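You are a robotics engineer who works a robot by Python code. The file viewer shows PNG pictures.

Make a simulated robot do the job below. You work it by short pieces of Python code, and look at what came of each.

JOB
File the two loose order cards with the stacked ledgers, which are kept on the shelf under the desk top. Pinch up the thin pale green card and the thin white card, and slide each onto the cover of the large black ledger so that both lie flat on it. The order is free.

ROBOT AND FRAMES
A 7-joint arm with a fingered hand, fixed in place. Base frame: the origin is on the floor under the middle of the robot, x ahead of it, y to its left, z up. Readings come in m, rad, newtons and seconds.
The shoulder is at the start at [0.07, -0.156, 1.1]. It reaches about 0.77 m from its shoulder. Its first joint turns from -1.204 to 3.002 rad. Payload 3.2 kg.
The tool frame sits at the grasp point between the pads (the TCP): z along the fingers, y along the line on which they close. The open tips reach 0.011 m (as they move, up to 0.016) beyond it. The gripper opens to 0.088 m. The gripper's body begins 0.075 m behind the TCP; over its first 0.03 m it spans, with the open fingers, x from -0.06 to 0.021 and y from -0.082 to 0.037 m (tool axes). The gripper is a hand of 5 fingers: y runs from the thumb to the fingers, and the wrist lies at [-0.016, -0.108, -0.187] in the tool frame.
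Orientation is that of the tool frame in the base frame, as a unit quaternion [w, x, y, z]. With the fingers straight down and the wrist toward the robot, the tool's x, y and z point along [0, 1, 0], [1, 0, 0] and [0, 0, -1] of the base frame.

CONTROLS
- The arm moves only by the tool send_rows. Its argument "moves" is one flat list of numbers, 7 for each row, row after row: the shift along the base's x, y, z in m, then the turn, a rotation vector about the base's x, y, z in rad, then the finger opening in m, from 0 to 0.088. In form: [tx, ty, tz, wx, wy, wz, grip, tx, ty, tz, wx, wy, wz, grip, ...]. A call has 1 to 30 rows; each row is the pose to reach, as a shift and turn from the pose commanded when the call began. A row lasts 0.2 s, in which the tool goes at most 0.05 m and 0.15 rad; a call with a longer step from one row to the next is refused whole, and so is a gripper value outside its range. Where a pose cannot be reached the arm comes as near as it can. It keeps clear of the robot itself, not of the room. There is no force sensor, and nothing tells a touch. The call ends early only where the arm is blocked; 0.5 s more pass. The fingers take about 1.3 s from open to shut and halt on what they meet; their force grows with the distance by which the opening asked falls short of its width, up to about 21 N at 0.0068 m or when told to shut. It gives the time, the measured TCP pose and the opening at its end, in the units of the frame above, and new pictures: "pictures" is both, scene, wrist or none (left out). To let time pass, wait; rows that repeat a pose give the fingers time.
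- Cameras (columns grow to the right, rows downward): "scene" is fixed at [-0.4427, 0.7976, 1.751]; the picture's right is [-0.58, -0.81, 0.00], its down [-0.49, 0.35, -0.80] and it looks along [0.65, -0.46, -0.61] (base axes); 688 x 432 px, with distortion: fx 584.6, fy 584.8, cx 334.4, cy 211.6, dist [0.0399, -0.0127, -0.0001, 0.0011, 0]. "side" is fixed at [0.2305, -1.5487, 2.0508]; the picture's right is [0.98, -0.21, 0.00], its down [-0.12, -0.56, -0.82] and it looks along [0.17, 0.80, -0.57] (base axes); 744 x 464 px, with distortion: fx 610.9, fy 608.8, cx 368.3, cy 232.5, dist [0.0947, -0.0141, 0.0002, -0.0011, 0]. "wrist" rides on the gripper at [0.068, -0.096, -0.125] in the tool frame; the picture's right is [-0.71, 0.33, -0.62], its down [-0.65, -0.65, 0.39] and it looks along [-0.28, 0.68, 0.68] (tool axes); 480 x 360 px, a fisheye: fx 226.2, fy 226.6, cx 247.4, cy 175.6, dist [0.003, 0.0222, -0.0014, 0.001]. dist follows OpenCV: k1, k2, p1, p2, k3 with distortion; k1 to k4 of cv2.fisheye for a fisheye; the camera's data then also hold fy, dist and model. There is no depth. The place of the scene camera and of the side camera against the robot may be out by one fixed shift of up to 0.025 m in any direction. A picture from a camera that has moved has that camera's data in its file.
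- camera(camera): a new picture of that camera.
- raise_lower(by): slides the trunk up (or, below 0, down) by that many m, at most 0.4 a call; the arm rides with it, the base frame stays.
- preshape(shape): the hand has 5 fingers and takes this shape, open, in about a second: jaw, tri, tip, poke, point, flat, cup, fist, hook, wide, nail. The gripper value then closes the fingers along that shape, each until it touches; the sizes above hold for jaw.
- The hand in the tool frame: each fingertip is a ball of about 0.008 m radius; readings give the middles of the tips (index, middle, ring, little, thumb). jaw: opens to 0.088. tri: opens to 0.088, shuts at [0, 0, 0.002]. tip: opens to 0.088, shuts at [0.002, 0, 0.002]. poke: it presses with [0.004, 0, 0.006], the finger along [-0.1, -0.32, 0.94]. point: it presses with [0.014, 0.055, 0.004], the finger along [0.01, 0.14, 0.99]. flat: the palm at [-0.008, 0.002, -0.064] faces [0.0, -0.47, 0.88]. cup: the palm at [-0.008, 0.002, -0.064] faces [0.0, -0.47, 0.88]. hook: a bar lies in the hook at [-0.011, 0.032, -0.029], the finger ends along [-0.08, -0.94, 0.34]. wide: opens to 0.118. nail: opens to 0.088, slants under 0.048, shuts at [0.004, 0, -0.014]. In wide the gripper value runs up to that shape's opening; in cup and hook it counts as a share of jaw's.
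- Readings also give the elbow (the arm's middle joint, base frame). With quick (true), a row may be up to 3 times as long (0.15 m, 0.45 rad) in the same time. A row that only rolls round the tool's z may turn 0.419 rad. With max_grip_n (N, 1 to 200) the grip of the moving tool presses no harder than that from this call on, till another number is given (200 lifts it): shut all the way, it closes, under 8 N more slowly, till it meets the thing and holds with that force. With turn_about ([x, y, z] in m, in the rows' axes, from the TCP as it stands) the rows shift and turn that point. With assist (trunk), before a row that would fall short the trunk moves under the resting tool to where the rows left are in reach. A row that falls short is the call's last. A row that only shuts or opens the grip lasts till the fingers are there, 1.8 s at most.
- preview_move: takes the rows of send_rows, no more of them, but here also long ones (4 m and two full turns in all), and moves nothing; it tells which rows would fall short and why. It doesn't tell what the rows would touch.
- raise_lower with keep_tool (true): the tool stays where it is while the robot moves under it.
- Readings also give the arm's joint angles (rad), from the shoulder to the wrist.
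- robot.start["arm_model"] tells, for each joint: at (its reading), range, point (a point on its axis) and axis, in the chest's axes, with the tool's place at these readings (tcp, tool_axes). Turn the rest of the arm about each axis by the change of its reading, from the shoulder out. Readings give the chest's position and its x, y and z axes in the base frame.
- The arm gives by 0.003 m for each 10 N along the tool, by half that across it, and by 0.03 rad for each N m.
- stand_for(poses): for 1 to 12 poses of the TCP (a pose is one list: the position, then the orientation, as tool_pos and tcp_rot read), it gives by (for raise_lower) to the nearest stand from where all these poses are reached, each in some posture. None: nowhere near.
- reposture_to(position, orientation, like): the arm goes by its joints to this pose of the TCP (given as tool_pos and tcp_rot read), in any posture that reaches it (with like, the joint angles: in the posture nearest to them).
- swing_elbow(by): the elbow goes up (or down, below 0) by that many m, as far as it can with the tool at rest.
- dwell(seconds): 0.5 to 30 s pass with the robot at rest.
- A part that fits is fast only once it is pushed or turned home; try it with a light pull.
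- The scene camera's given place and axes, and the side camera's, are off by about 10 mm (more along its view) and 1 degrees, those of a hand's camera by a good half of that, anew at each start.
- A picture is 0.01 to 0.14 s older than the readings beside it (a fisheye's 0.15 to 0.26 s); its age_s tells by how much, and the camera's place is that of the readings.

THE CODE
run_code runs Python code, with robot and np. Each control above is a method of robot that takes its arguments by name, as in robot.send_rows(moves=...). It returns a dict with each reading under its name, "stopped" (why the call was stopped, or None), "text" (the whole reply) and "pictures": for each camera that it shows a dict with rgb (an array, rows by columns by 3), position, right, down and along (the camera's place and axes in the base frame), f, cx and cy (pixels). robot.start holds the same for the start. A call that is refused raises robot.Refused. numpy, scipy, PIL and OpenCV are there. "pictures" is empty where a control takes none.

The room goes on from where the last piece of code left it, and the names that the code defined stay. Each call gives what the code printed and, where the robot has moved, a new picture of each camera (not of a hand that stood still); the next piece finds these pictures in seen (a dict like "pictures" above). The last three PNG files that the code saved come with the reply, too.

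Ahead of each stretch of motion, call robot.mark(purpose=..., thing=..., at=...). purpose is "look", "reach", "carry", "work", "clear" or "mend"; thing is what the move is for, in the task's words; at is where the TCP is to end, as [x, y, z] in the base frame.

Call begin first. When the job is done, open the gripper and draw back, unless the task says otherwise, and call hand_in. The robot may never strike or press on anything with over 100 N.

Request:
begin()

```text
The code runs in /workdir/runs/start0.
clock: 0.0
tool_pos: [0.576, -0.2458, 0.8899]
tcp_rot: [0.0, 0.707, 0.708, -0.001]
gripper_width: 0.0881
shape: jaw
fingertips: [[0.0089, 0.0501, -0.0016], [-0.0108, 0.0519, 0.0026], [-0.0278, 0.0512, -0.001], [-0.0463, 0.0475, -0.0195], [0.0009, -0.0525, 0.0017]]
joint angles: [2.494, 0.276, -0.12, 1.679, 0.257, -0.164, -0.552]
elbow: [0.2366, -0.2276, 1.2699]
trunk travel left (down, up): [-0.725, 0.115]
chest position: [0.0009, -0.0025, 1.0982]
chest axes: [[1.0, 0.0, -0.0009], [0.0, 1.0, 0.0013], [0.0009, -0.0013, 1.0]]
at 0 s; pictures: scene, wrist, side
```

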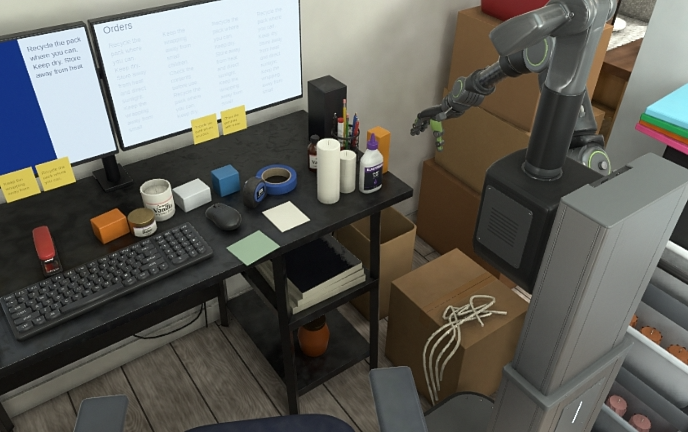

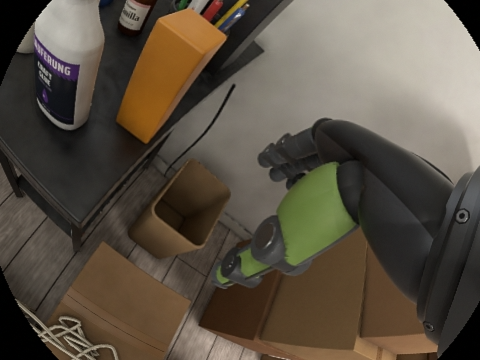

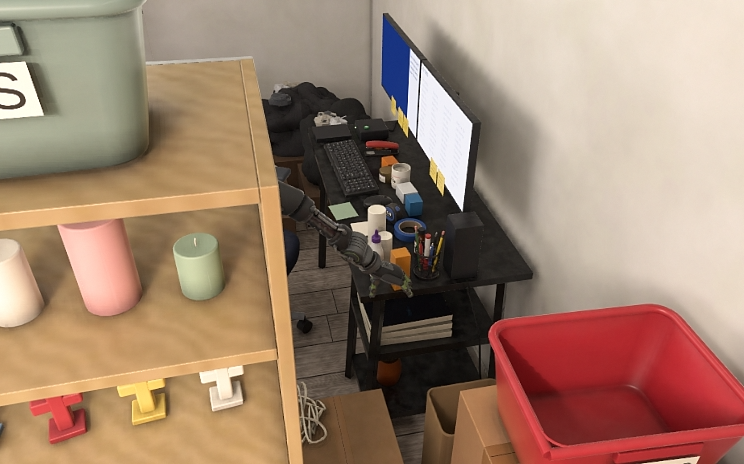

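```python
import cv2, json, pprint
from PIL import Image
S=robot.start
for k,v in S.items():
    if k!='pictures': print(k, ':', v)
for c,p in S['pictures'].items():
    print(c,{k:v for k,v in p.items() if k!='rgb'})
def crop(rgb,x0,y0,x1,y1,s,name,gamma=1.0):
    im=rgb[y0:y1,x0:x1]
    im=cv2.resize(im,None,fx=s,fy=s,interpolation=cv2.INTER_CUBIC)
    im=(255*(im/255.)**gamma).astype(np.uint8)
    Image.fromarray(im).save(name)
P=S['pictures']
crop(P['scene']['rgb'],190,130,430,400,4,'a.png',0.6)
crop(P['side']['rgb'],300,170,540,420,4,'b.png',0.6)
```

```text
stopped : None
text : clock: 0.0
tool_pos: [0.576, -0.2458, 0.8899]
tcp_rot: [0.0, 0.707, 0.708, -0.001]
gripper_width: 0.0881
shape: jaw
fingertips: [[0.0089, 0.0501, -0.0016], [-0.0108, 0.0519, 0.0026], [-0.0278, 0.0512, -0.001], [-0.0463, 0.0475, -0.0195], [0.0009, -0.0525, 0.0017]]
joint angles: [2.494, 0.276, -0.12, 1.679, 0.257, -0.164, -0.552]
elbow: [0.2366, -0.2276, 1.2699]
trunk travel left (down, up): [-0.725, 0.115]
chest position: [0.0009, -0.0025, 1.0982]
chest axes: [[1.0, 0.0, -0.0009], [0.0, 1.0, 0.0013], [0.0009, -0.0013, 1.0]]
clock : 0.0
tool_pos : [0.576, -0.2458, 0.8899]
tcp_rot : [0.0, 0.707, 0.708, -0.001]
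gripper_width : 0.0881
shape : jaw
fingertips : [[0.0089, 0.0501, -0.0016], [-0.0108, 0.0519, 0.0026], [-0.0278, 0.0512, -0.001], [-0.0463, 0.0475, -0.0195], [0.0009, -0.0525, 0.0017]]
joint angles : [2.494, 0.276, -0.12, 1.679, 0.257, -0.164, -0.552]
elbow : [0.2366, -0.2276, 1.2699]
trunk travel left (down, up) : [-0.725, 0.115]
chest position : [0.0009, -0.0025, 1.0982]
chest axes : [[1.0, 0.0, -0.0009], [0.0, 1.0, 0.0013], [0.0009, -0.0013, 1.0]]
arm_model : {'at': [2.4939, 0.27629, -0.1213, 1.67866, 0.25674, -0.16424, -0.55152], 'range': [[-1.15192, 2.96706], [-0.40143, 2.56563], [-2.56563, 2.56563], [0.03491, 2.51327], [-2.86234, 2.86234], [-2.00713, 2.00713], [-3.00197, 3.00197]], 'point': [[0.069, -0.0887, 0.0004], [0.069, -0.1543, 0.0005], [0.1123, -0.1746, 0.0578], [0.2348, -0.2252, 0.1738], [0.3216, -0.2416, 0.1253], [0.4667, -0.2595, -0.0194], [0.4999, -0.2596, -0.0633]], 'axis': [[0.0, -1.0, 0.0013], [0.798, -0.0008, -0.6026], [0.5798, -0.2718, 0.7681], [0.2597, 0.9552, 0.142], [0.7054, -0.0873, -0.7034], [-0.4187, -0.8521, -0.3142], [0.6024, -0.0017, -0.7982]], 'slides': [False, False, False, False, False, False, False], 'tcp': [0.5747, -0.2437, -0.2061], 'tool_axes': [[0.0004, 1.0, -0.0018], [1.0, -0.0004, 0.0008], [0.0008, -0.0018, -1.0]]}
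scene {'position': array([-0.4427,  0.7976,  1.751 ]), 'right': array([-0.5794, -0.815 ,  0.    ]), 'down': array([-0.4944,  0.3515, -0.795 ]), 'along': array([ 0.6479, -0.4607, -0.6066]), 'f': 584.6, 'cx': 334.4, 'cy': 211.6, 'fy': 584.8, 'dist': array([ 0.0399, -0.0127, -0.0001,  0.0011,  0.    ]), 'model': 'radial', 'age_s': 0.026}
wrist {'position': array([ 0.4803, -0.1792,  1.017 ]), 'right': array([ 0.3315, -0.7087,  0.6228]), 'down': array([-0.6556, -0.6477, -0.3882]), 'along': array([ 0.6785, -0.2796, -0.6793]), 'f': 226.2, 'cx': 247.4, 'cy': 175.6, 'fy': 226.6, 'dist': array([ 0.003 ,  0.0222, -0.0014,  0.001 ]), 'model': 'fisheye', 'age_s': 0.171}
side {'position': array([ 0.2305, -1.5487,  2.0508]), 'right': array([ 0.9787, -0.2054,  0.    ]), 'down': array([-0.1179, -0.5615, -0.819 ]), 'along': array([ 0.1683,  0.8016, -0.5737]), 'f': 610.9, 'cx': 368.3, 'cy': 232.5, 'fy': 608.8, 'dist': array([ 0.0947, -0.0141,  0.0002, -0.0011,  0.    ]), 'model': 'radial', 'age_s': 0.035}
at 0 s; pictures: a.png, b.png
```

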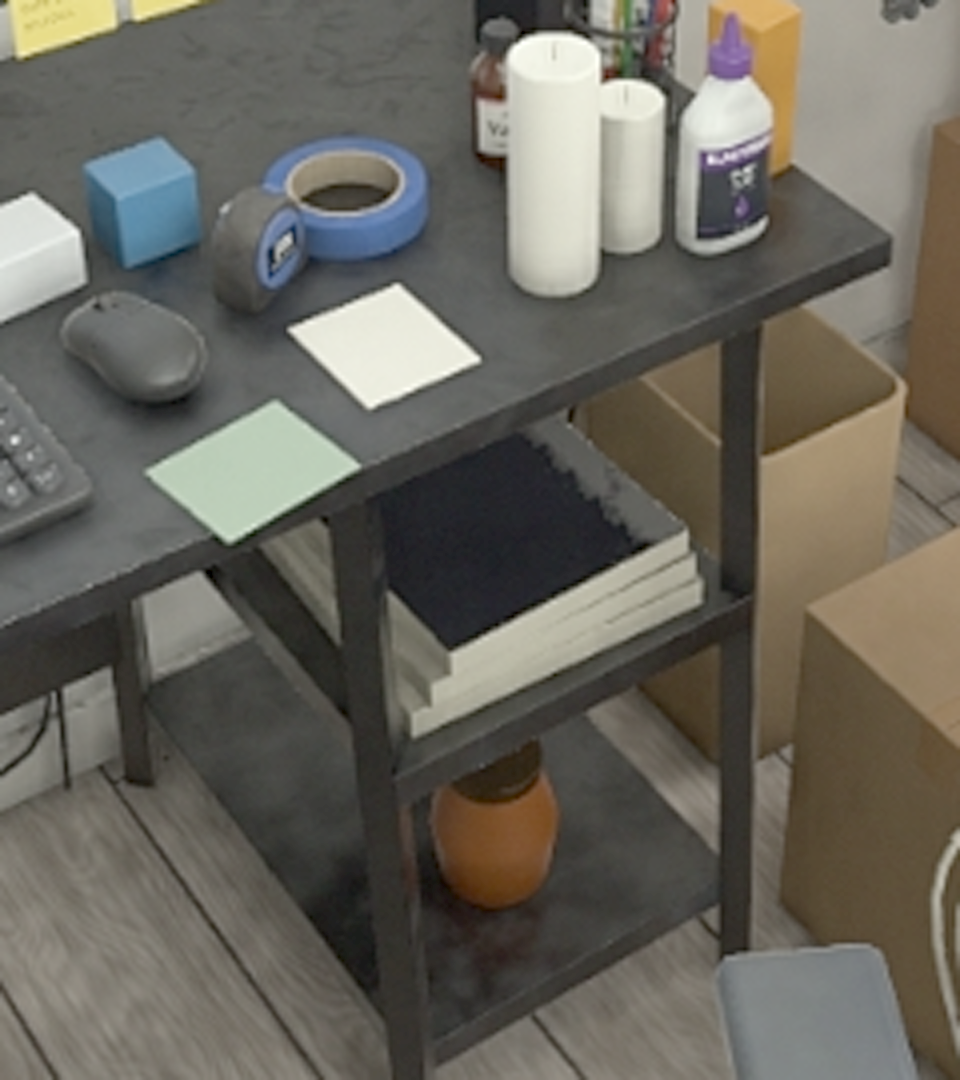

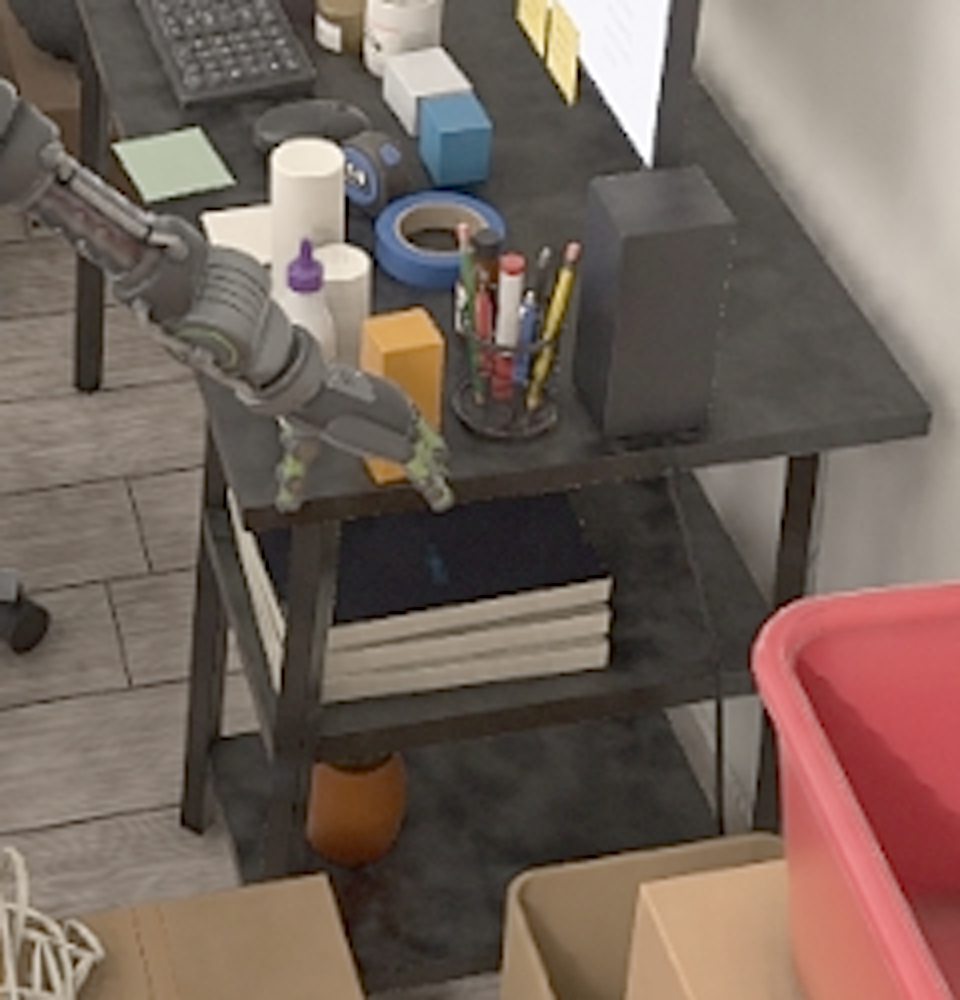

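```python
from scipy.spatial.transform import Rotation as Rot
np.set_printoptions(precision=4,suppress=True,linewidth=150)
def Kof(p): return np.array([[p['f'],0,p['cx']],[0,p['fy'],p['cy']],[0,0,1.]])
def Rc(p):
    M=np.array([p['right'],p['down'],p['along']]); u,s,vt=np.linalg.svd(M); return u@vt
def ray(p,uv):
    uv=np.array(uv,float).reshape(1,1,2)
    if p['model']=='fisheye': n=cv2.fisheye.undistortPoints(uv,Kof(p),np.array(p['dist'])[:4]).ravel()
    else: n=cv2.undistortPoints(uv,Kof(p),np.array(p['dist'])).ravel()
    d=Rc(p).T@np.array([n[0],n[1],1]); return np.array(p['position']),d/np.linalg.norm(d)
def proj(p,X):
    X=np.atleast_2d(np.array(X,float)); Xc=(X-p['position'])@Rc(p).T
    if p['model']=='fisheye':
        r=np.hypot(Xc[:,0],Xc[:,1]); th=np.arctan2(r,Xc[:,2]); k=p['dist']
        td=th*(1+k[0]*th**2+k[1]*th**4+k[2]*th**6+k[3]*th**8)
        return np.c_[p['f']*td*Xc[:,0]/r+p['cx'],p['fy']*td*Xc[:,1]/r+p['cy']]
    uv,_=cv2.projectPoints(Xc,np.zeros(3),np.zeros(3),Kof(p),np.array(p['dist'])); return uv.reshape(-1,2)
def tri(*obs):
    A=np.zeros((3,3));b=np.zeros(3);rs=[]
    for p,uv in obs:
        o,d=ray(p,uv);M=np.eye(3)-np.outer(d,d);A+=M;b+=M@o;rs.append((o,M))
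    X=np.linalg.solve(A,b); return X,[round(float(np.linalg.norm(M@(X-o))),4) for o,M in rs]
def onz(p,uv,z):
    o,d=ray(p,uv); return o+d*(z-o[2])/d[2]
def un(uv,x0,y0,s): return ((uv[0]+.5)/s-.5+x0,(uv[1]+.5)/s-.5+y0)
sc=lambda u,v:un((u,v),190,130,4); sd=lambda u,v:un((u,v),300,170,4)
pairs={'g FR':((361,466),(147,203)),'g FL':((229,543),(112,146)),'g BL':((146,473),(197,127)),'g BR':((277,401),(235,183)),
'w FL':((370,409),(202,213)),'desk FR top':((890,237),(247,513)),'glue tip':((731,14),(306,240)),'candle top':((554,50),(308,158)),'blue top':((140,165),(455,110))}
for k,(a,b) in pairs.items(): print(k,*tri((P['scene'],sc(*a)),(P['side'],sd(*b))))
def avg(cam,n=8):
    ps=[robot.camera(camera=cam)['pictures'][cam] for i in range(n)]
    p=dict(ps[-1]); p['rgb']=np.mean([q['rgb'] for q in ps],0).astype(np.uint8); return p
P0={c:avg(c,6) for c in ['scene','side','wrist']}
crop(P0['scene']['rgb'],215,185,395,335,6,'a.png',0.5)
crop(P0['side']['rgb'],330,270,510,400,6,'b.png',0.5)
crop(P0['wrist']['rgb'],0,0,480,360,2.5,'c.png',0.6)
```

```text
g FR [0.5024 0.2798 0.8206] [0.0094, 0.0094]
g FL [0.4857 0.3788 0.8227] [0.0096, 0.0096]
g BL [0.568  0.3909 0.8251] [0.0085, 0.0085]
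g BR [0.5851 0.2918 0.8228] [0.0084, 0.0084]
w FL [0.5459 0.2483 0.8228] [0.0075, 0.0075]
desk FR top [ 0.5083 -0.1499  0.8128] [0.008, 0.008]
glue tip [ 0.5738 -0.0508  0.9917] [0.0069, 0.0069]
candle top [0.6025 0.0673 0.99  ] [0.0086, 0.0086]
blue top [0.7861 0.2771 0.8852] [0.0081, 0.0081]
at 0 s; pictures: a.png, b.png, c.png
```

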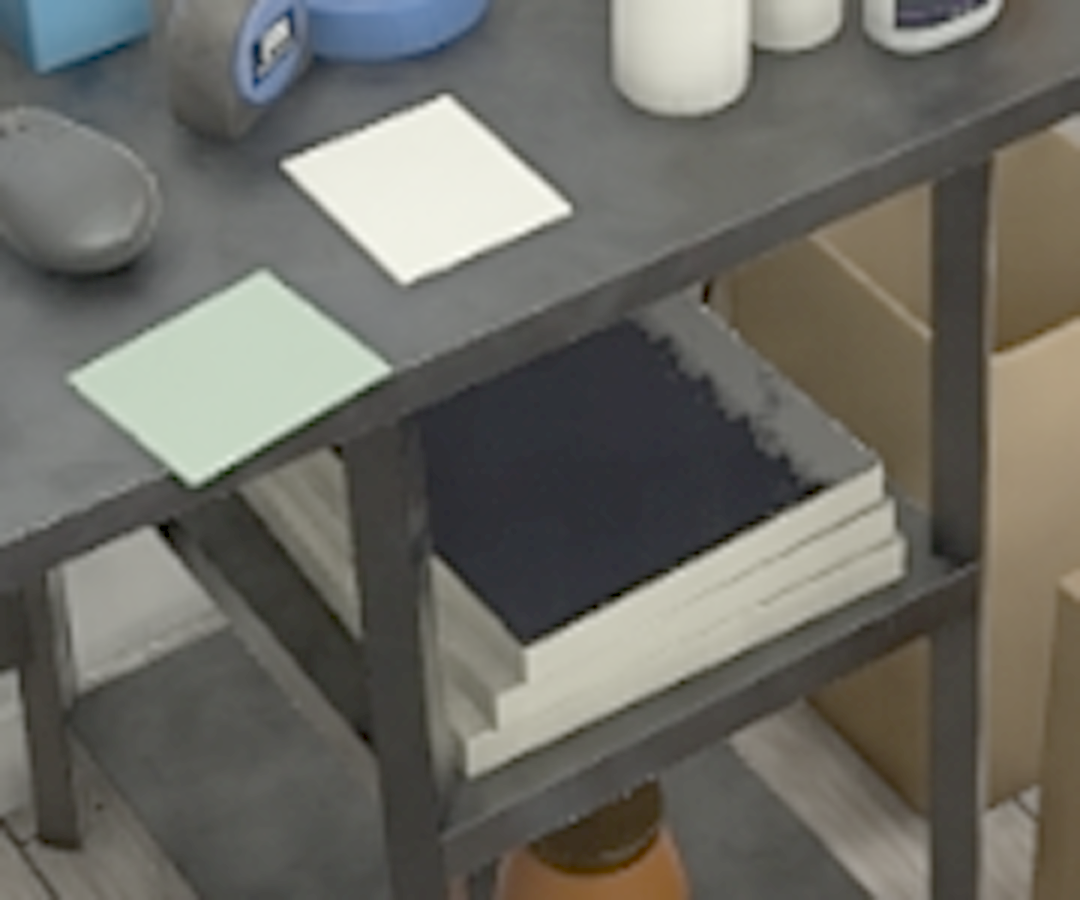

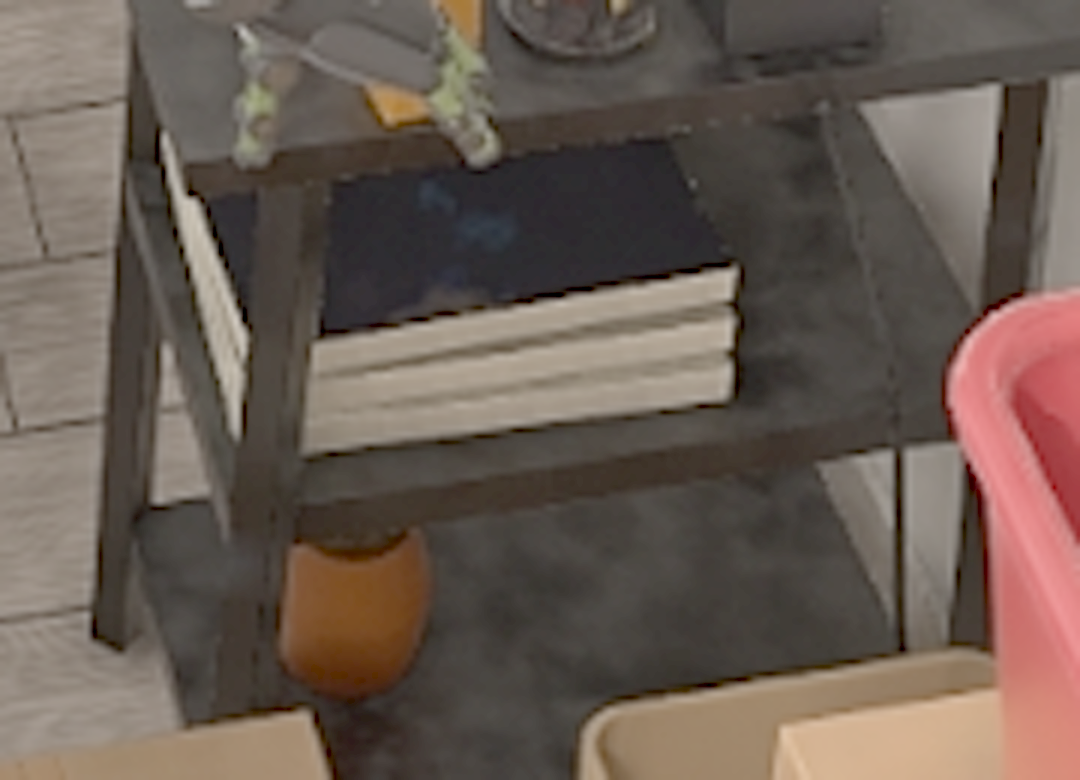

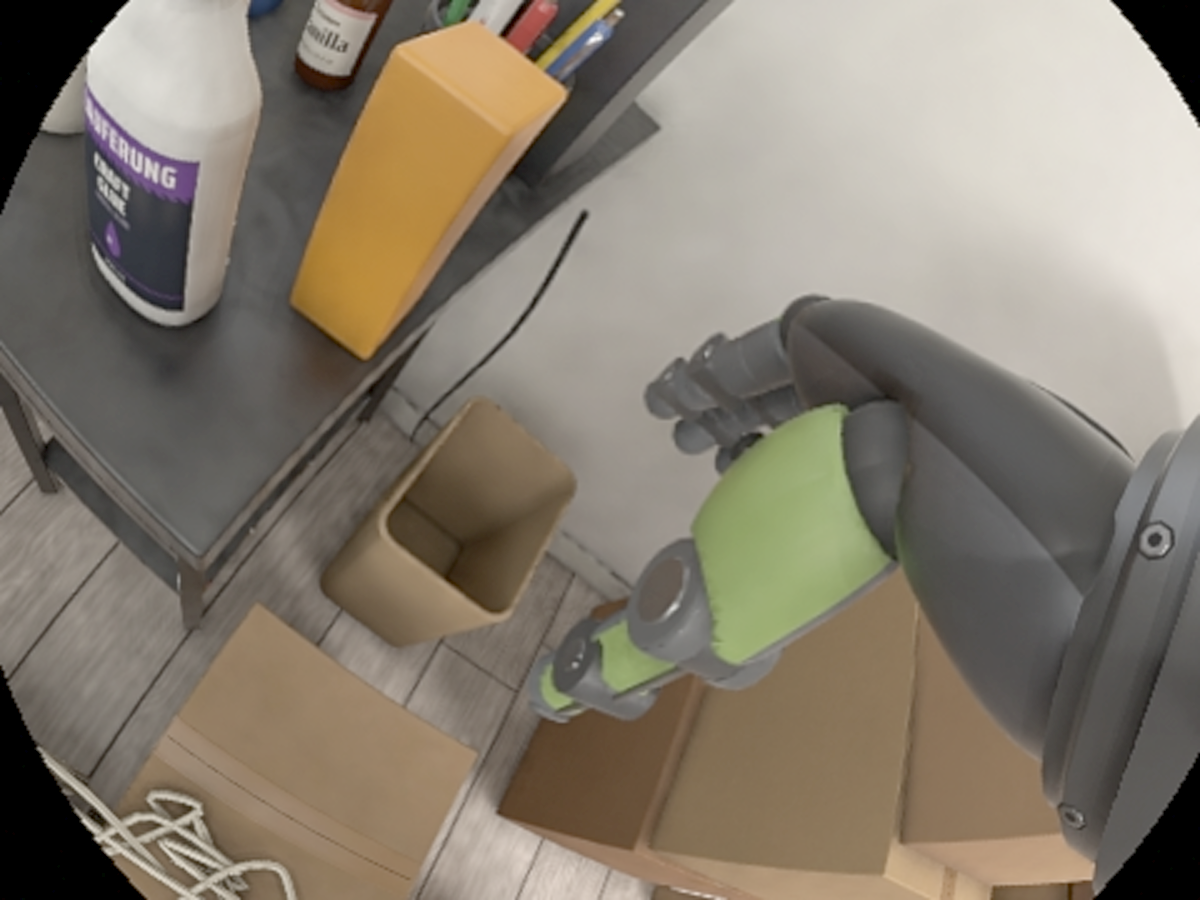

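```python
def Rq(q): return Rot.from_quat([q[1],q[2],q[3],q[0]]).as_matrix()
def qR(R):
    q=Rot.from_matrix(R).as_quat(); return [float(q[3]),float(q[0]),float(q[1]),float(q[2])]
def tips(r): return np.array(r['tool_pos'])+np.array(r['fingertips'])@Rq(r['tcp_rot']).T
def show(p,box,s,name,pts=None,gamma=0.6,lines=None,grid=False):
    x0,y0,x1,y1=box
    im=cv2.resize(p['rgb'][y0:y1,x0:x1],None,fx=s,fy=s,interpolation=cv2.INTER_CUBIC)
    im=np.ascontiguousarray((255*(im/255.)**gamma).astype(np.uint8))
    f=lambda uv:(int(round((uv[0]-x0+.5)*s-.5)),int(round((uv[1]-y0+.5)*s-.5)))
    if pts is not None:
        for i,uv in enumerate(proj(p,pts)):
            cv2.circle(im,f(uv),3,(255,0,0),-1); cv2.putText(im,str(i),(f(uv)[0]+5,f(uv)[1]-5),0,0.5,(255,255,0),1)
    if lines is not None:
        for a,b in lines:
            L=proj(p,np.linspace(a,b,30))
            for i in range(29): cv2.line(im,f(L[i]),f(L[i+1]),(255,60,60),1)
    Image.fromarray(im).save(name)
T=tips(S); print(T)
show(P0['scene'],(395,85,485,165),10,'a.png',T)
show(P0['side'],(345,235,435,315),10,'b.png',T)
show(P0['wrist'],(190,110,350,310),5,'c.png',T)
s6=lambda u,v:un((u,v),215,185,6); d6=lambda u,v:un((u,v),330,270,6)
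print('ledger FL top',*tri((P['scene'],s6(526,645)),(P['side'],d6(199,197))))
print('leg L foot',*tri((P['scene'],(295,414)),(P['side'],d6(110,645))))
```

```text
[[ 0.6261 -0.2368  0.8914]
 [ 0.6279 -0.2565  0.8872]
 [ 0.6272 -0.2735  0.8909]
 [ 0.6236 -0.292   0.9094]
 [ 0.5235 -0.245   0.8883]]
ledger FL top [0.5839 0.1645 0.5196] [0.0207, 0.0207]
leg L foot [0.5355 0.2394 0.039 ] [0.0238, 0.0238]
at 0 s; pictures: a.png, b.png, c.png
```

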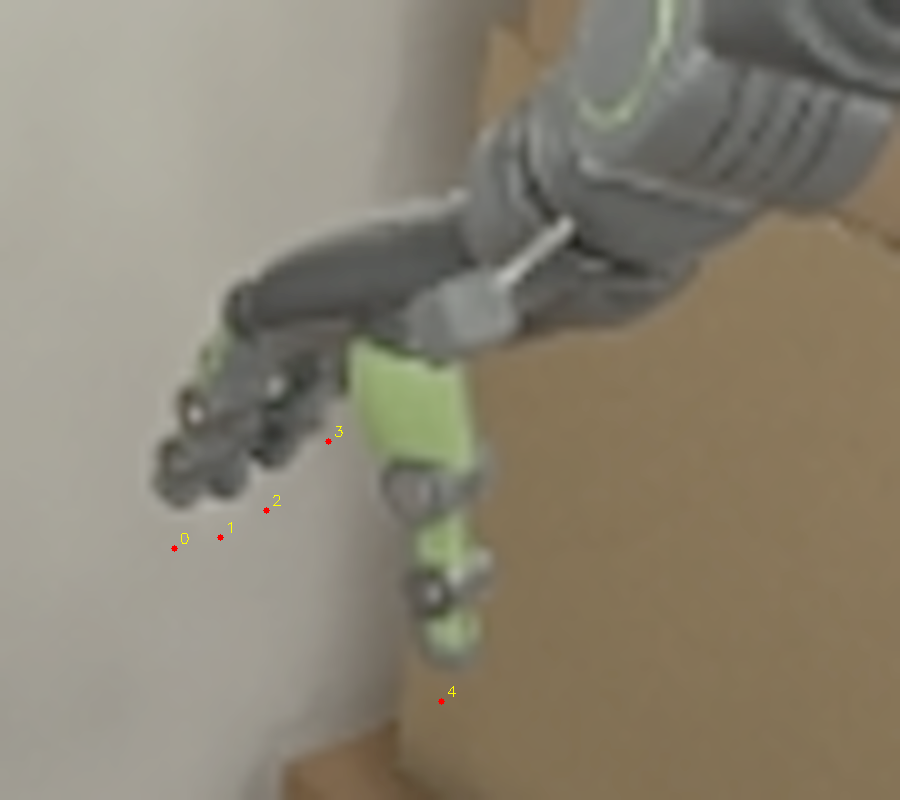

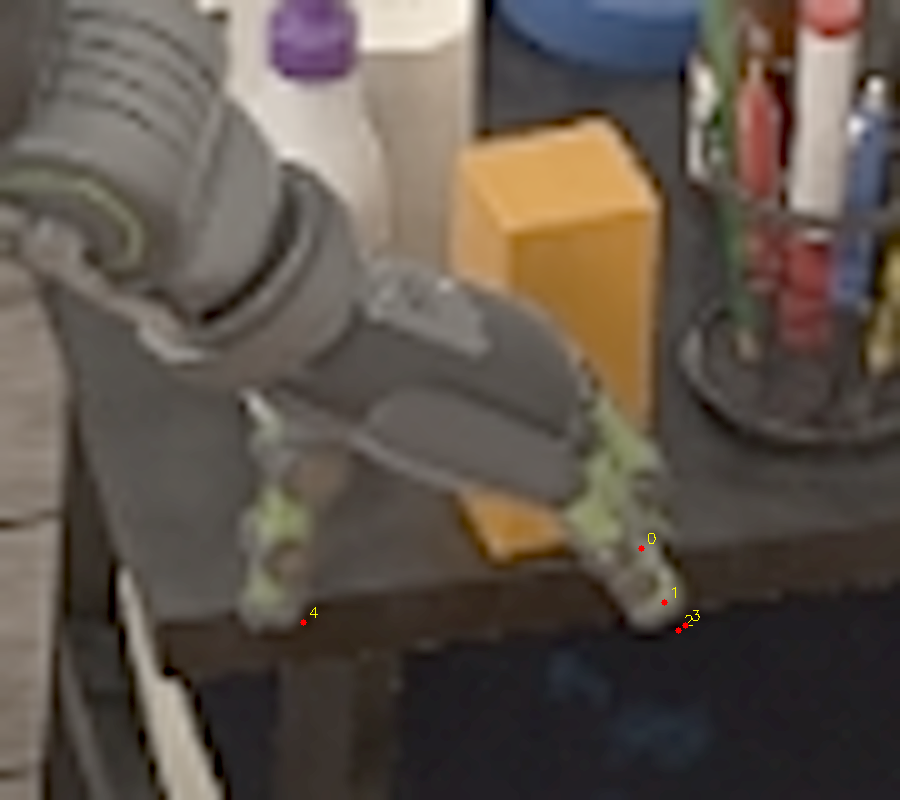

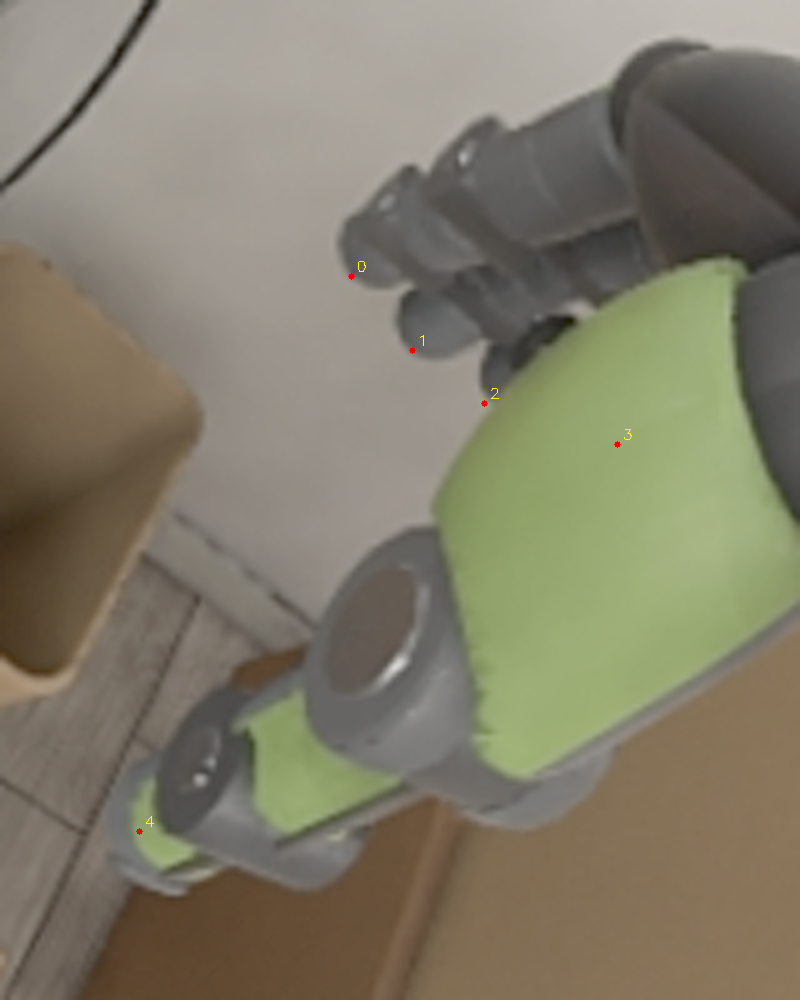

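```python
show(P0['scene'],(340,110,540,400),3.5,'a.png',gamma=0.6)
show(P0['side'],(290,200,560,464),4,'b.png',gamma=0.55)
show(P0['wrist'],(0,0,280,360),3,'c.png',gamma=0.55)
```

```text
at 0 s; pictures: a.png, b.png, c.png
```

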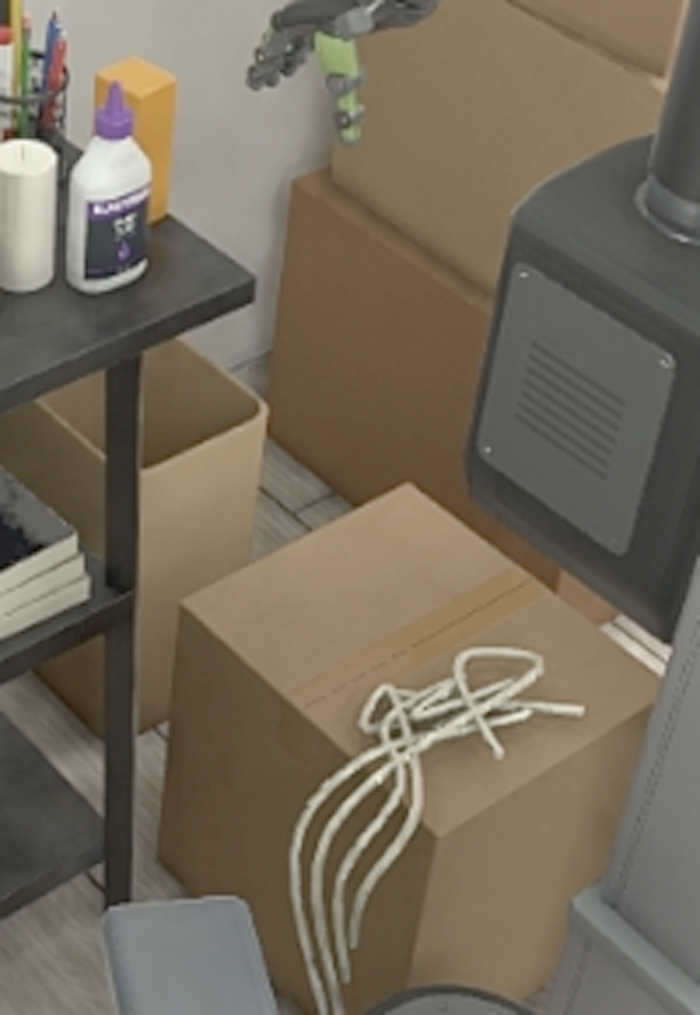

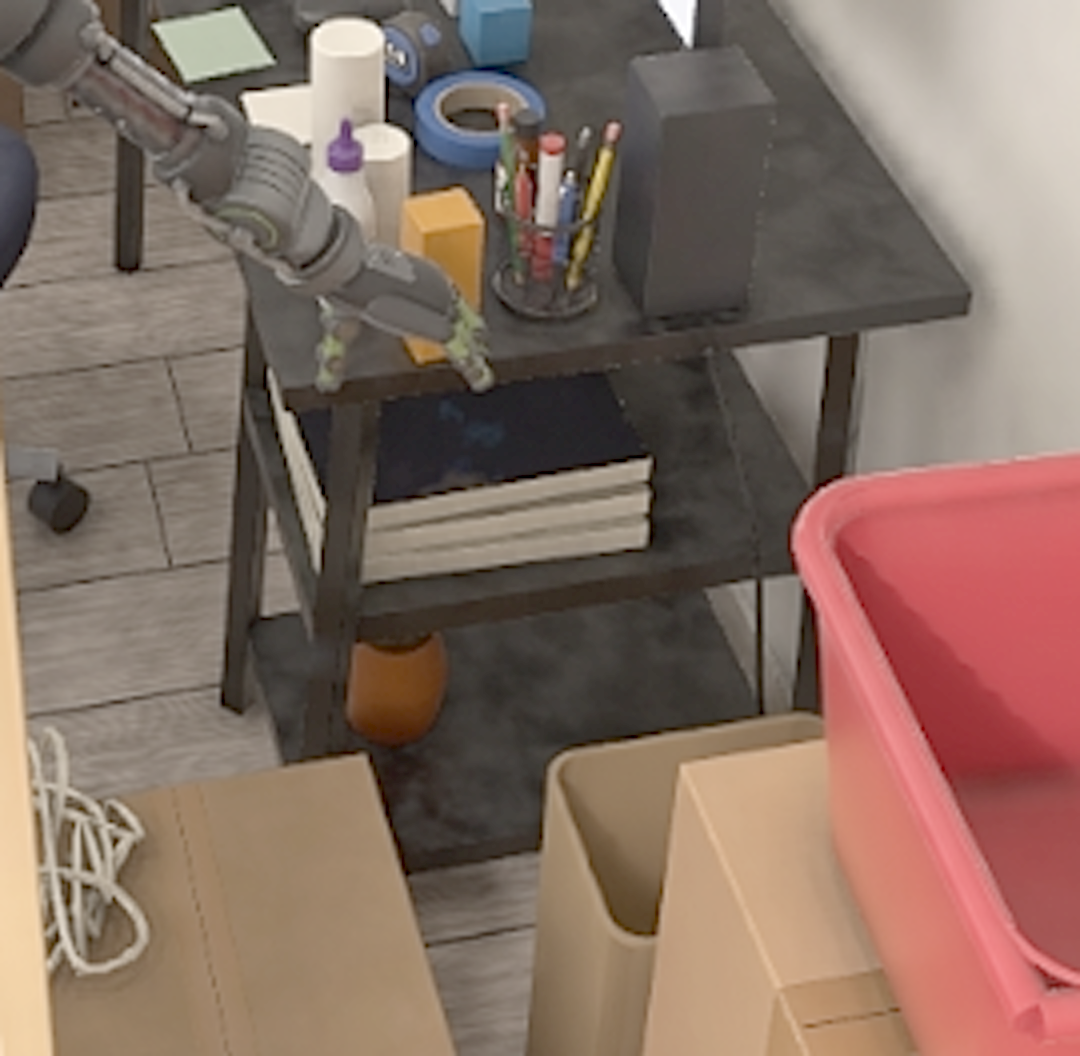

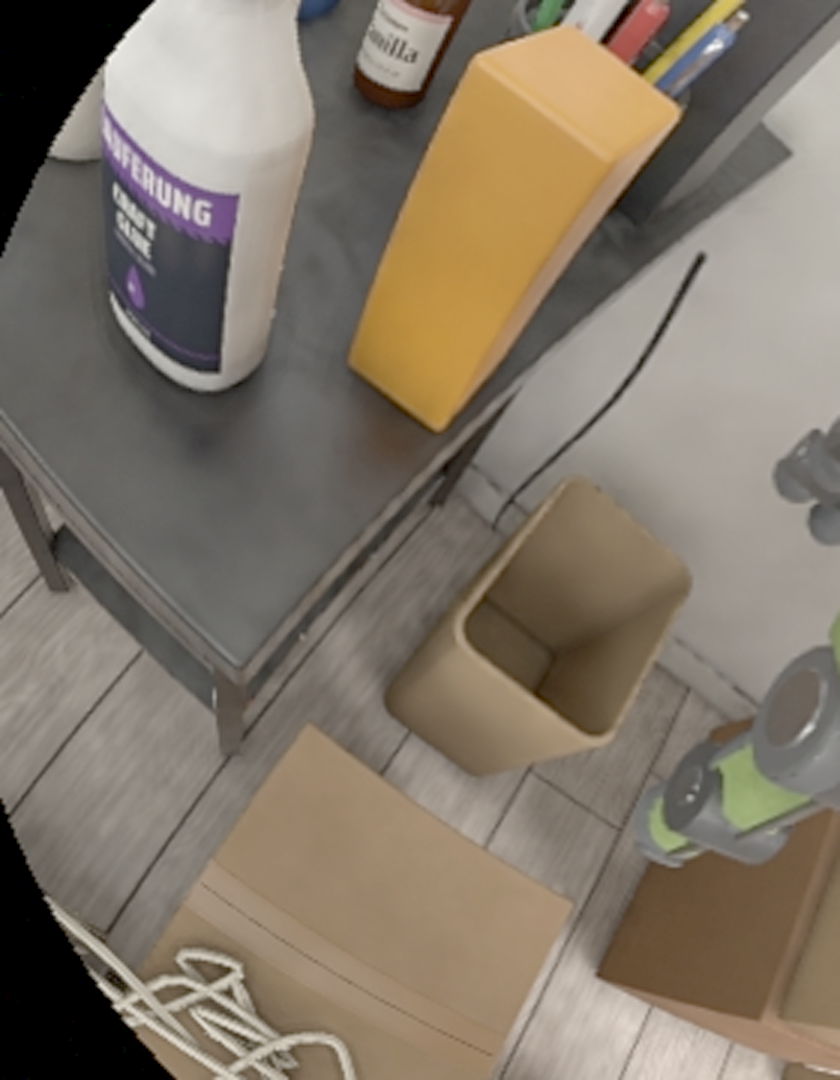

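```python
from scipy.optimize import least_squares
PICS={'sc0':(P0['scene'],'scene',None),'sd0':(P0['side'],'side',None),'w0':(P0['wrist'],'wrist',Rq(S['tcp_rot']))}
OBS=[] # pic,name,uv,sigma
KNOWN={}
def add(pic,box,s,d,sig=0.6):
    for k,uv in d.items(): OBS.append((pic,k,np.array(un(uv,box[0],box[1],s)),sig))
add('sc0',(340,110),3.5,{'dFR':(256,277),'bxFL':(181,601),'bxFR':(408,482),'oLL':(96,72),'oLS':(136,57),'oSS':(175,77),'glue':(114,82),'obSS':(165,216)})
add('sd0',(290,200),4,{'dFR':(284,392),'dBR':(970,292),'bxFL':(367,755),'oSL':(402,200),'oLL':(463,186),'oLS':(486,221),'oSS':(419,235),'glue':(346,119),'obSS':(417,364)})
add('w0',(0,0),3,{'dFR':(241,671),'dBR':(793,153),'bxFL':(310,724),'bxFR':(572,904),'oSL':(474,56),'oLL':(566,26),'oLS':(682,111),'oSS':(611,160),'obSS':(439,432)},0.9)
add('sc0',(215,185),6,{'gFR':(394,371),'gFL':(194,489),'gBL':(65,380),'gBR':(264,267),'wFL':(405,286),'wFR':(575,210),'wBR':(447,92),'wBL':(278,164)},0.4)
add('sd0',(290,200),4,{'gFR':(186,83),'gFL':(151,25),'gBL':(238,6),'gBR':(276,64),'wFL':(241,92)},0.4)
add('sc0',(395,85),10,{'t0':(178,483),'t1':(224,476),'t2':(273,445),'t4':(450,642)},0.8)
add('sd0',(345,235),10,{'t4':(270,603)},0.8)
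add('w0',(190,110),5,{'t0':(370,255),'t1':(432,322),'t4':(150,835)},4)
for i in range(5): KNOWN['t%d'%i]=T[i]
DESKPTS={'dFR','dBR','obSS','gFR','gFL','gBL','gBR','wFL','wFR','wBR','wBL'}
def corr(p,kind,Rt,c):
    q=dict(p)
    if kind=='wrist': dR=Rot.from_rotvec(Rt@c['wrist'][3:]).as_matrix(); dt=Rt@c['wrist'][:3]
    else: dR=Rot.from_rotvec(c[kind][3:]).as_matrix(); dt=c[kind][:3]+c['shift']
    q['position']=np.array(p['position'])+dt
    for k in('right','down','along'): q[k]=dR@np.array(p[k])
    return q
EXTRA=[]
def BA(verbose=True):
    global CAL,PT,ZD
    names=sorted({o[1] for o in OBS}-set(KNOWN))
    X0=[]
    for n in names:
        ob=[(PICS[o[0]][0],o[2]) for o in OBS if o[1]==n]
        X0.append(tri(*ob)[0] if len(ob)>1 else onz(*ob[0],0.82))
    def unpack(x):
        c={'scene':x[0:6],'side':x[6:12],'wrist':x[12:18],'shift':x[18:21]}
        pt=dict(KNOWN); pt.update({n:x[22+3*i:25+3*i] for i,n in enumerate(names)}); return c,x[21],pt
    def res(x):
        c,zd,pt=unpack(x); r=[]
        cams={k:corr(*v,c) for k,v in PICS.items()}
        for pic,n,uv,s in OBS: r+=list((proj(cams[pic],pt[n])[0]-uv)/s)
        for k in('scene','side'): r+=list(c[k][:3]/0.008)+list(c[k][3:]/0.012)
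        r+=list(c['wrist'][:3]/0.004)+list(c['wrist'][3:]/0.007)+list(c['shift']/0.01)
        for n in names:
            if n in DESKPTS: r.append((pt[n][2]-zd-(0.001 if n[0] in 'gw' else 0))/0.0007)
        for f in EXTRA: r+=list(f(cams,pt,zd))
        return np.array(r)
    x0=np.r_[np.zeros(21),0.82,np.ravel(X0)]
    so=least_squares(res,x0,loss='soft_l1',f_scale=2,x_scale=0.01)
    CAL,ZD,PT=unpack(so.x); sdv=np.sqrt(np.diag(np.linalg.inv(so.jac.T@so.jac)))
    if verbose:
        print('cost',so.cost,'ZD',ZD,'+-',sdv[21]); print(CAL)
        r=res(so.x)
        for i,n in enumerate(names): print(n,PT[n],'sd',sdv[22+3*i:25+3*i])
        print('big',[(o[0],o[1],np.round(r[2*i:2*i+2]*o[3],1)) for i,o in enumerate(OBS) if np.abs(r[2*i:2*i+2]).max()>2])
BA()
def C(k): return corr(*PICS[k],CAL)
```

```text
cost 13.087054252560588 ZD 0.7990059888064242 +- 0.002091971144442031
{'scene': array([-0.0028,  0.001 , -0.0025, -0.0025,  0.0107,  0.0037]), 'side': array([ 0.0021,  0.003 ,  0.0017, -0.0063,  0.0031, -0.0096]), 'wrist': array([-0.0013, -0.0006,  0.0061,  0.0033,  0.0019,  0.0024]), 'shift': array([-0.001 ,  0.0066, -0.0012])}
bxFL [ 0.5771 -0.1613  0.3774] sd [0.003  0.0028 0.0048]
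bxFR [ 0.5739 -0.4551  0.3825] sd [0.0046 0.0059 0.0085]
dBR [ 1.0749 -0.1498  0.799 ] sd [0.0046 0.0036 0.0022]
dFR [ 0.5109 -0.1485  0.7987] sd [0.0017 0.0016 0.0021]
gBL [0.5807 0.3969 0.8002] sd [0.0039 0.0033 0.0022]
gBR [0.5974 0.2948 0.8001] sd [0.0035 0.0029 0.0022]
gFL [0.4945 0.3844 0.7999] sd [0.0036 0.0033 0.0022]
gFR [0.5102 0.2833 0.7997] sd [0.0032 0.0029 0.0022]
glue [ 0.582  -0.0487  0.975 ] sd [0.0024 0.0023 0.0021]
oLL [ 0.6624 -0.0954  0.9295] sd [0.0023 0.0018 0.0018]
oLS [ 0.6678 -0.1388  0.9297] sd [0.0024 0.0017 0.0019]
oSL [ 0.614  -0.1011  0.9303] sd [0.0029 0.0024 0.0023]
oSS [ 0.6186 -0.1434  0.9301] sd [0.0023 0.0016 0.0019]
obSS [ 0.6201 -0.1431  0.7991] sd [0.002  0.0017 0.0021]
wBL [0.6574 0.2544 0.8   ] sd [0.0041 0.0028 0.0022]
wBR [0.6605 0.1654 0.8   ] sd [0.0038 0.0026 0.0022]
wFL [0.5544 0.2523 0.8002] sd [0.0032 0.0028 0.0022]
wFR [0.5561 0.1648 0.8   ] sd [0.0032 0.0026 0.0022]
big []
at 0 s; pictures: none, as the robot has not moved
```

```python
cs,cd,cw=C('sc0'),C('sd0'),C('w0')
def onplane(p,uv,ax,val):
    o,d=ray(p,uv); return o+d*(val-o[ax])/d[ax]
for z in (0.50,0.52,0.54,0.56,0.58):
    FL=onz(cs,s6(526,645),z);FR=onz(cs,s6(880,460),z);Rr=onz(cs,s6(700,292),z)
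    BR=onz(cd,d6(738,263),z);R2=onz(cd,d6(320,337),z);B2=onz(cd,d6(672,145),z);F2=onz(cd,d6(247,330),z);F3=onz(cd,d6(203,200),z)
    print(z,'scene FL',FL,'FR',FR,'R',Rr,'\n    side BR',BR,'R',R2,'B',B2,'F',F2,F3)
print('leg L foot', onz(cs,(294,415),0), onz(cd,un((232,712),290,200,4),0), onz(cw,un((58,590),0,0,3),0))
print('leg R foot', onz(cw,un((229,755),0,0,3),0))
print('desk edge', [onz(cs,s6(*u),ZD) for u in [(0,548),(150,483),(420,362),(700,245),(1080,80)]])
print('desk edge bottom', [onplane(cs,s6(*u),0,0.511) for u in [(0,590),(500,377),(900,195)]])
print('legs top', [onplane(cs,s6(*u),0,0.535) for u in [(340,450),(362,445),(420,415),(932,180),(990,158)]])
print('shelf front', [onplane(cs,s6(*u),0,0.535) for u in [(440,838),(975,568)]])
print('box near', onz(cs,un((438,838),340,110,3.5),0.38))
print('candle base', onz(cs,s6(682,75),ZD), 'tape measure',onz(cs,s6(230,120),ZD),'mouse',onz(cs,s6(100,260),ZD))
show(P0['scene'],(0,200,480,432),2.5,'a.png',gamma=0.6)
```

```text
0.5 scene FL [0.6002 0.1707 0.5   ] FR [ 0.6076 -0.054   0.5   ] R [ 0.7734 -0.0549  0.5   ] 
    side BR [0.89   0.0219 0.5   ] R [0.6244 0.014  0.5   ] B [0.8847 0.1352 0.5   ] F [0.5829 0.0293 0.5   ] [0.5813 0.1486 0.5   ]
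0.52 scene FL [0.5834 0.1809 0.52  ] FR [ 0.5907 -0.0402  0.52  ] R [ 0.7539 -0.0411  0.52  ] 
    side BR [0.8815 0.0017 0.52  ] R [ 0.6193 -0.006   0.52  ] B [0.8763 0.1136 0.52  ] F [0.5784 0.0091 0.52  ] [0.5768 0.1269 0.52  ]
0.54 scene FL [0.5666 0.1911 0.54  ] FR [ 0.5738 -0.0264  0.54  ] R [ 0.7343 -0.0273  0.54  ] 
    side BR [ 0.873  -0.0184  0.54  ] R [ 0.6142 -0.026   0.54  ] B [0.8679 0.092  0.54  ] F [ 0.5739 -0.0111  0.54  ] [0.5723 0.1051 0.54  ]
0.56 scene FL [0.5499 0.2013 0.56  ] FR [ 0.5569 -0.0127  0.56  ] R [ 0.7147 -0.0136  0.56  ] 
    side BR [ 0.8645 -0.0385  0.56  ] R [ 0.6092 -0.0461  0.56  ] B [0.8594 0.0705 0.56  ] F [ 0.5693 -0.0313  0.56  ] [0.5677 0.0834 0.56  ]
0.58 scene FL [0.5331 0.2114 0.58  ] FR [0.54   0.0011 0.58  ] R [0.6952 0.0002 0.58  ] 
    side BR [ 0.856  -0.0586  0.58  ] R [ 0.6041 -0.0661  0.58  ] B [0.851  0.0489 0.58  ] F [ 0.5648 -0.0516  0.58  ] [0.5632 0.0616 0.58  ]
leg L foot [0.5552 0.2474 0.    ] [0.5276 0.2386 0.    ] [0.5288 0.2476 0.    ]
leg R foot [ 0.5265 -0.0857  0.    ]
desk edge [array([0.5084, 0.4611, 0.799 ]), array([0.5081, 0.3966, 0.799 ]), array([0.5097, 0.2716, 0.799 ]), array([0.5067, 0.1333, 0.799 ]), array([ 0.506 , -0.0774,  0.799 ])]
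desk edge bottom [array([0.511 , 0.4628, 0.7754]), array([0.511 , 0.2329, 0.7705]), array([0.511 , 0.0207, 0.773 ])]
legs top [array([0.535 , 0.2982, 0.745 ]), array([0.535 , 0.2877, 0.7424]), array([0.535 , 0.2589, 0.7447]), array([ 0.535 , -0.0175,  0.7491]), array([ 0.535 , -0.052 ,  0.7468])]
shelf front [array([0.535 , 0.2614, 0.4788]), array([ 0.535 , -0.0612,  0.476 ])]
box near [ 0.2362 -0.1568  0.38  ]
candle base [0.612  0.0697 0.799 ] tape measure [0.6988 0.2556 0.799 ] mouse [0.6433 0.3489 0.799 ]
at 0 s; pictures: a.png
```

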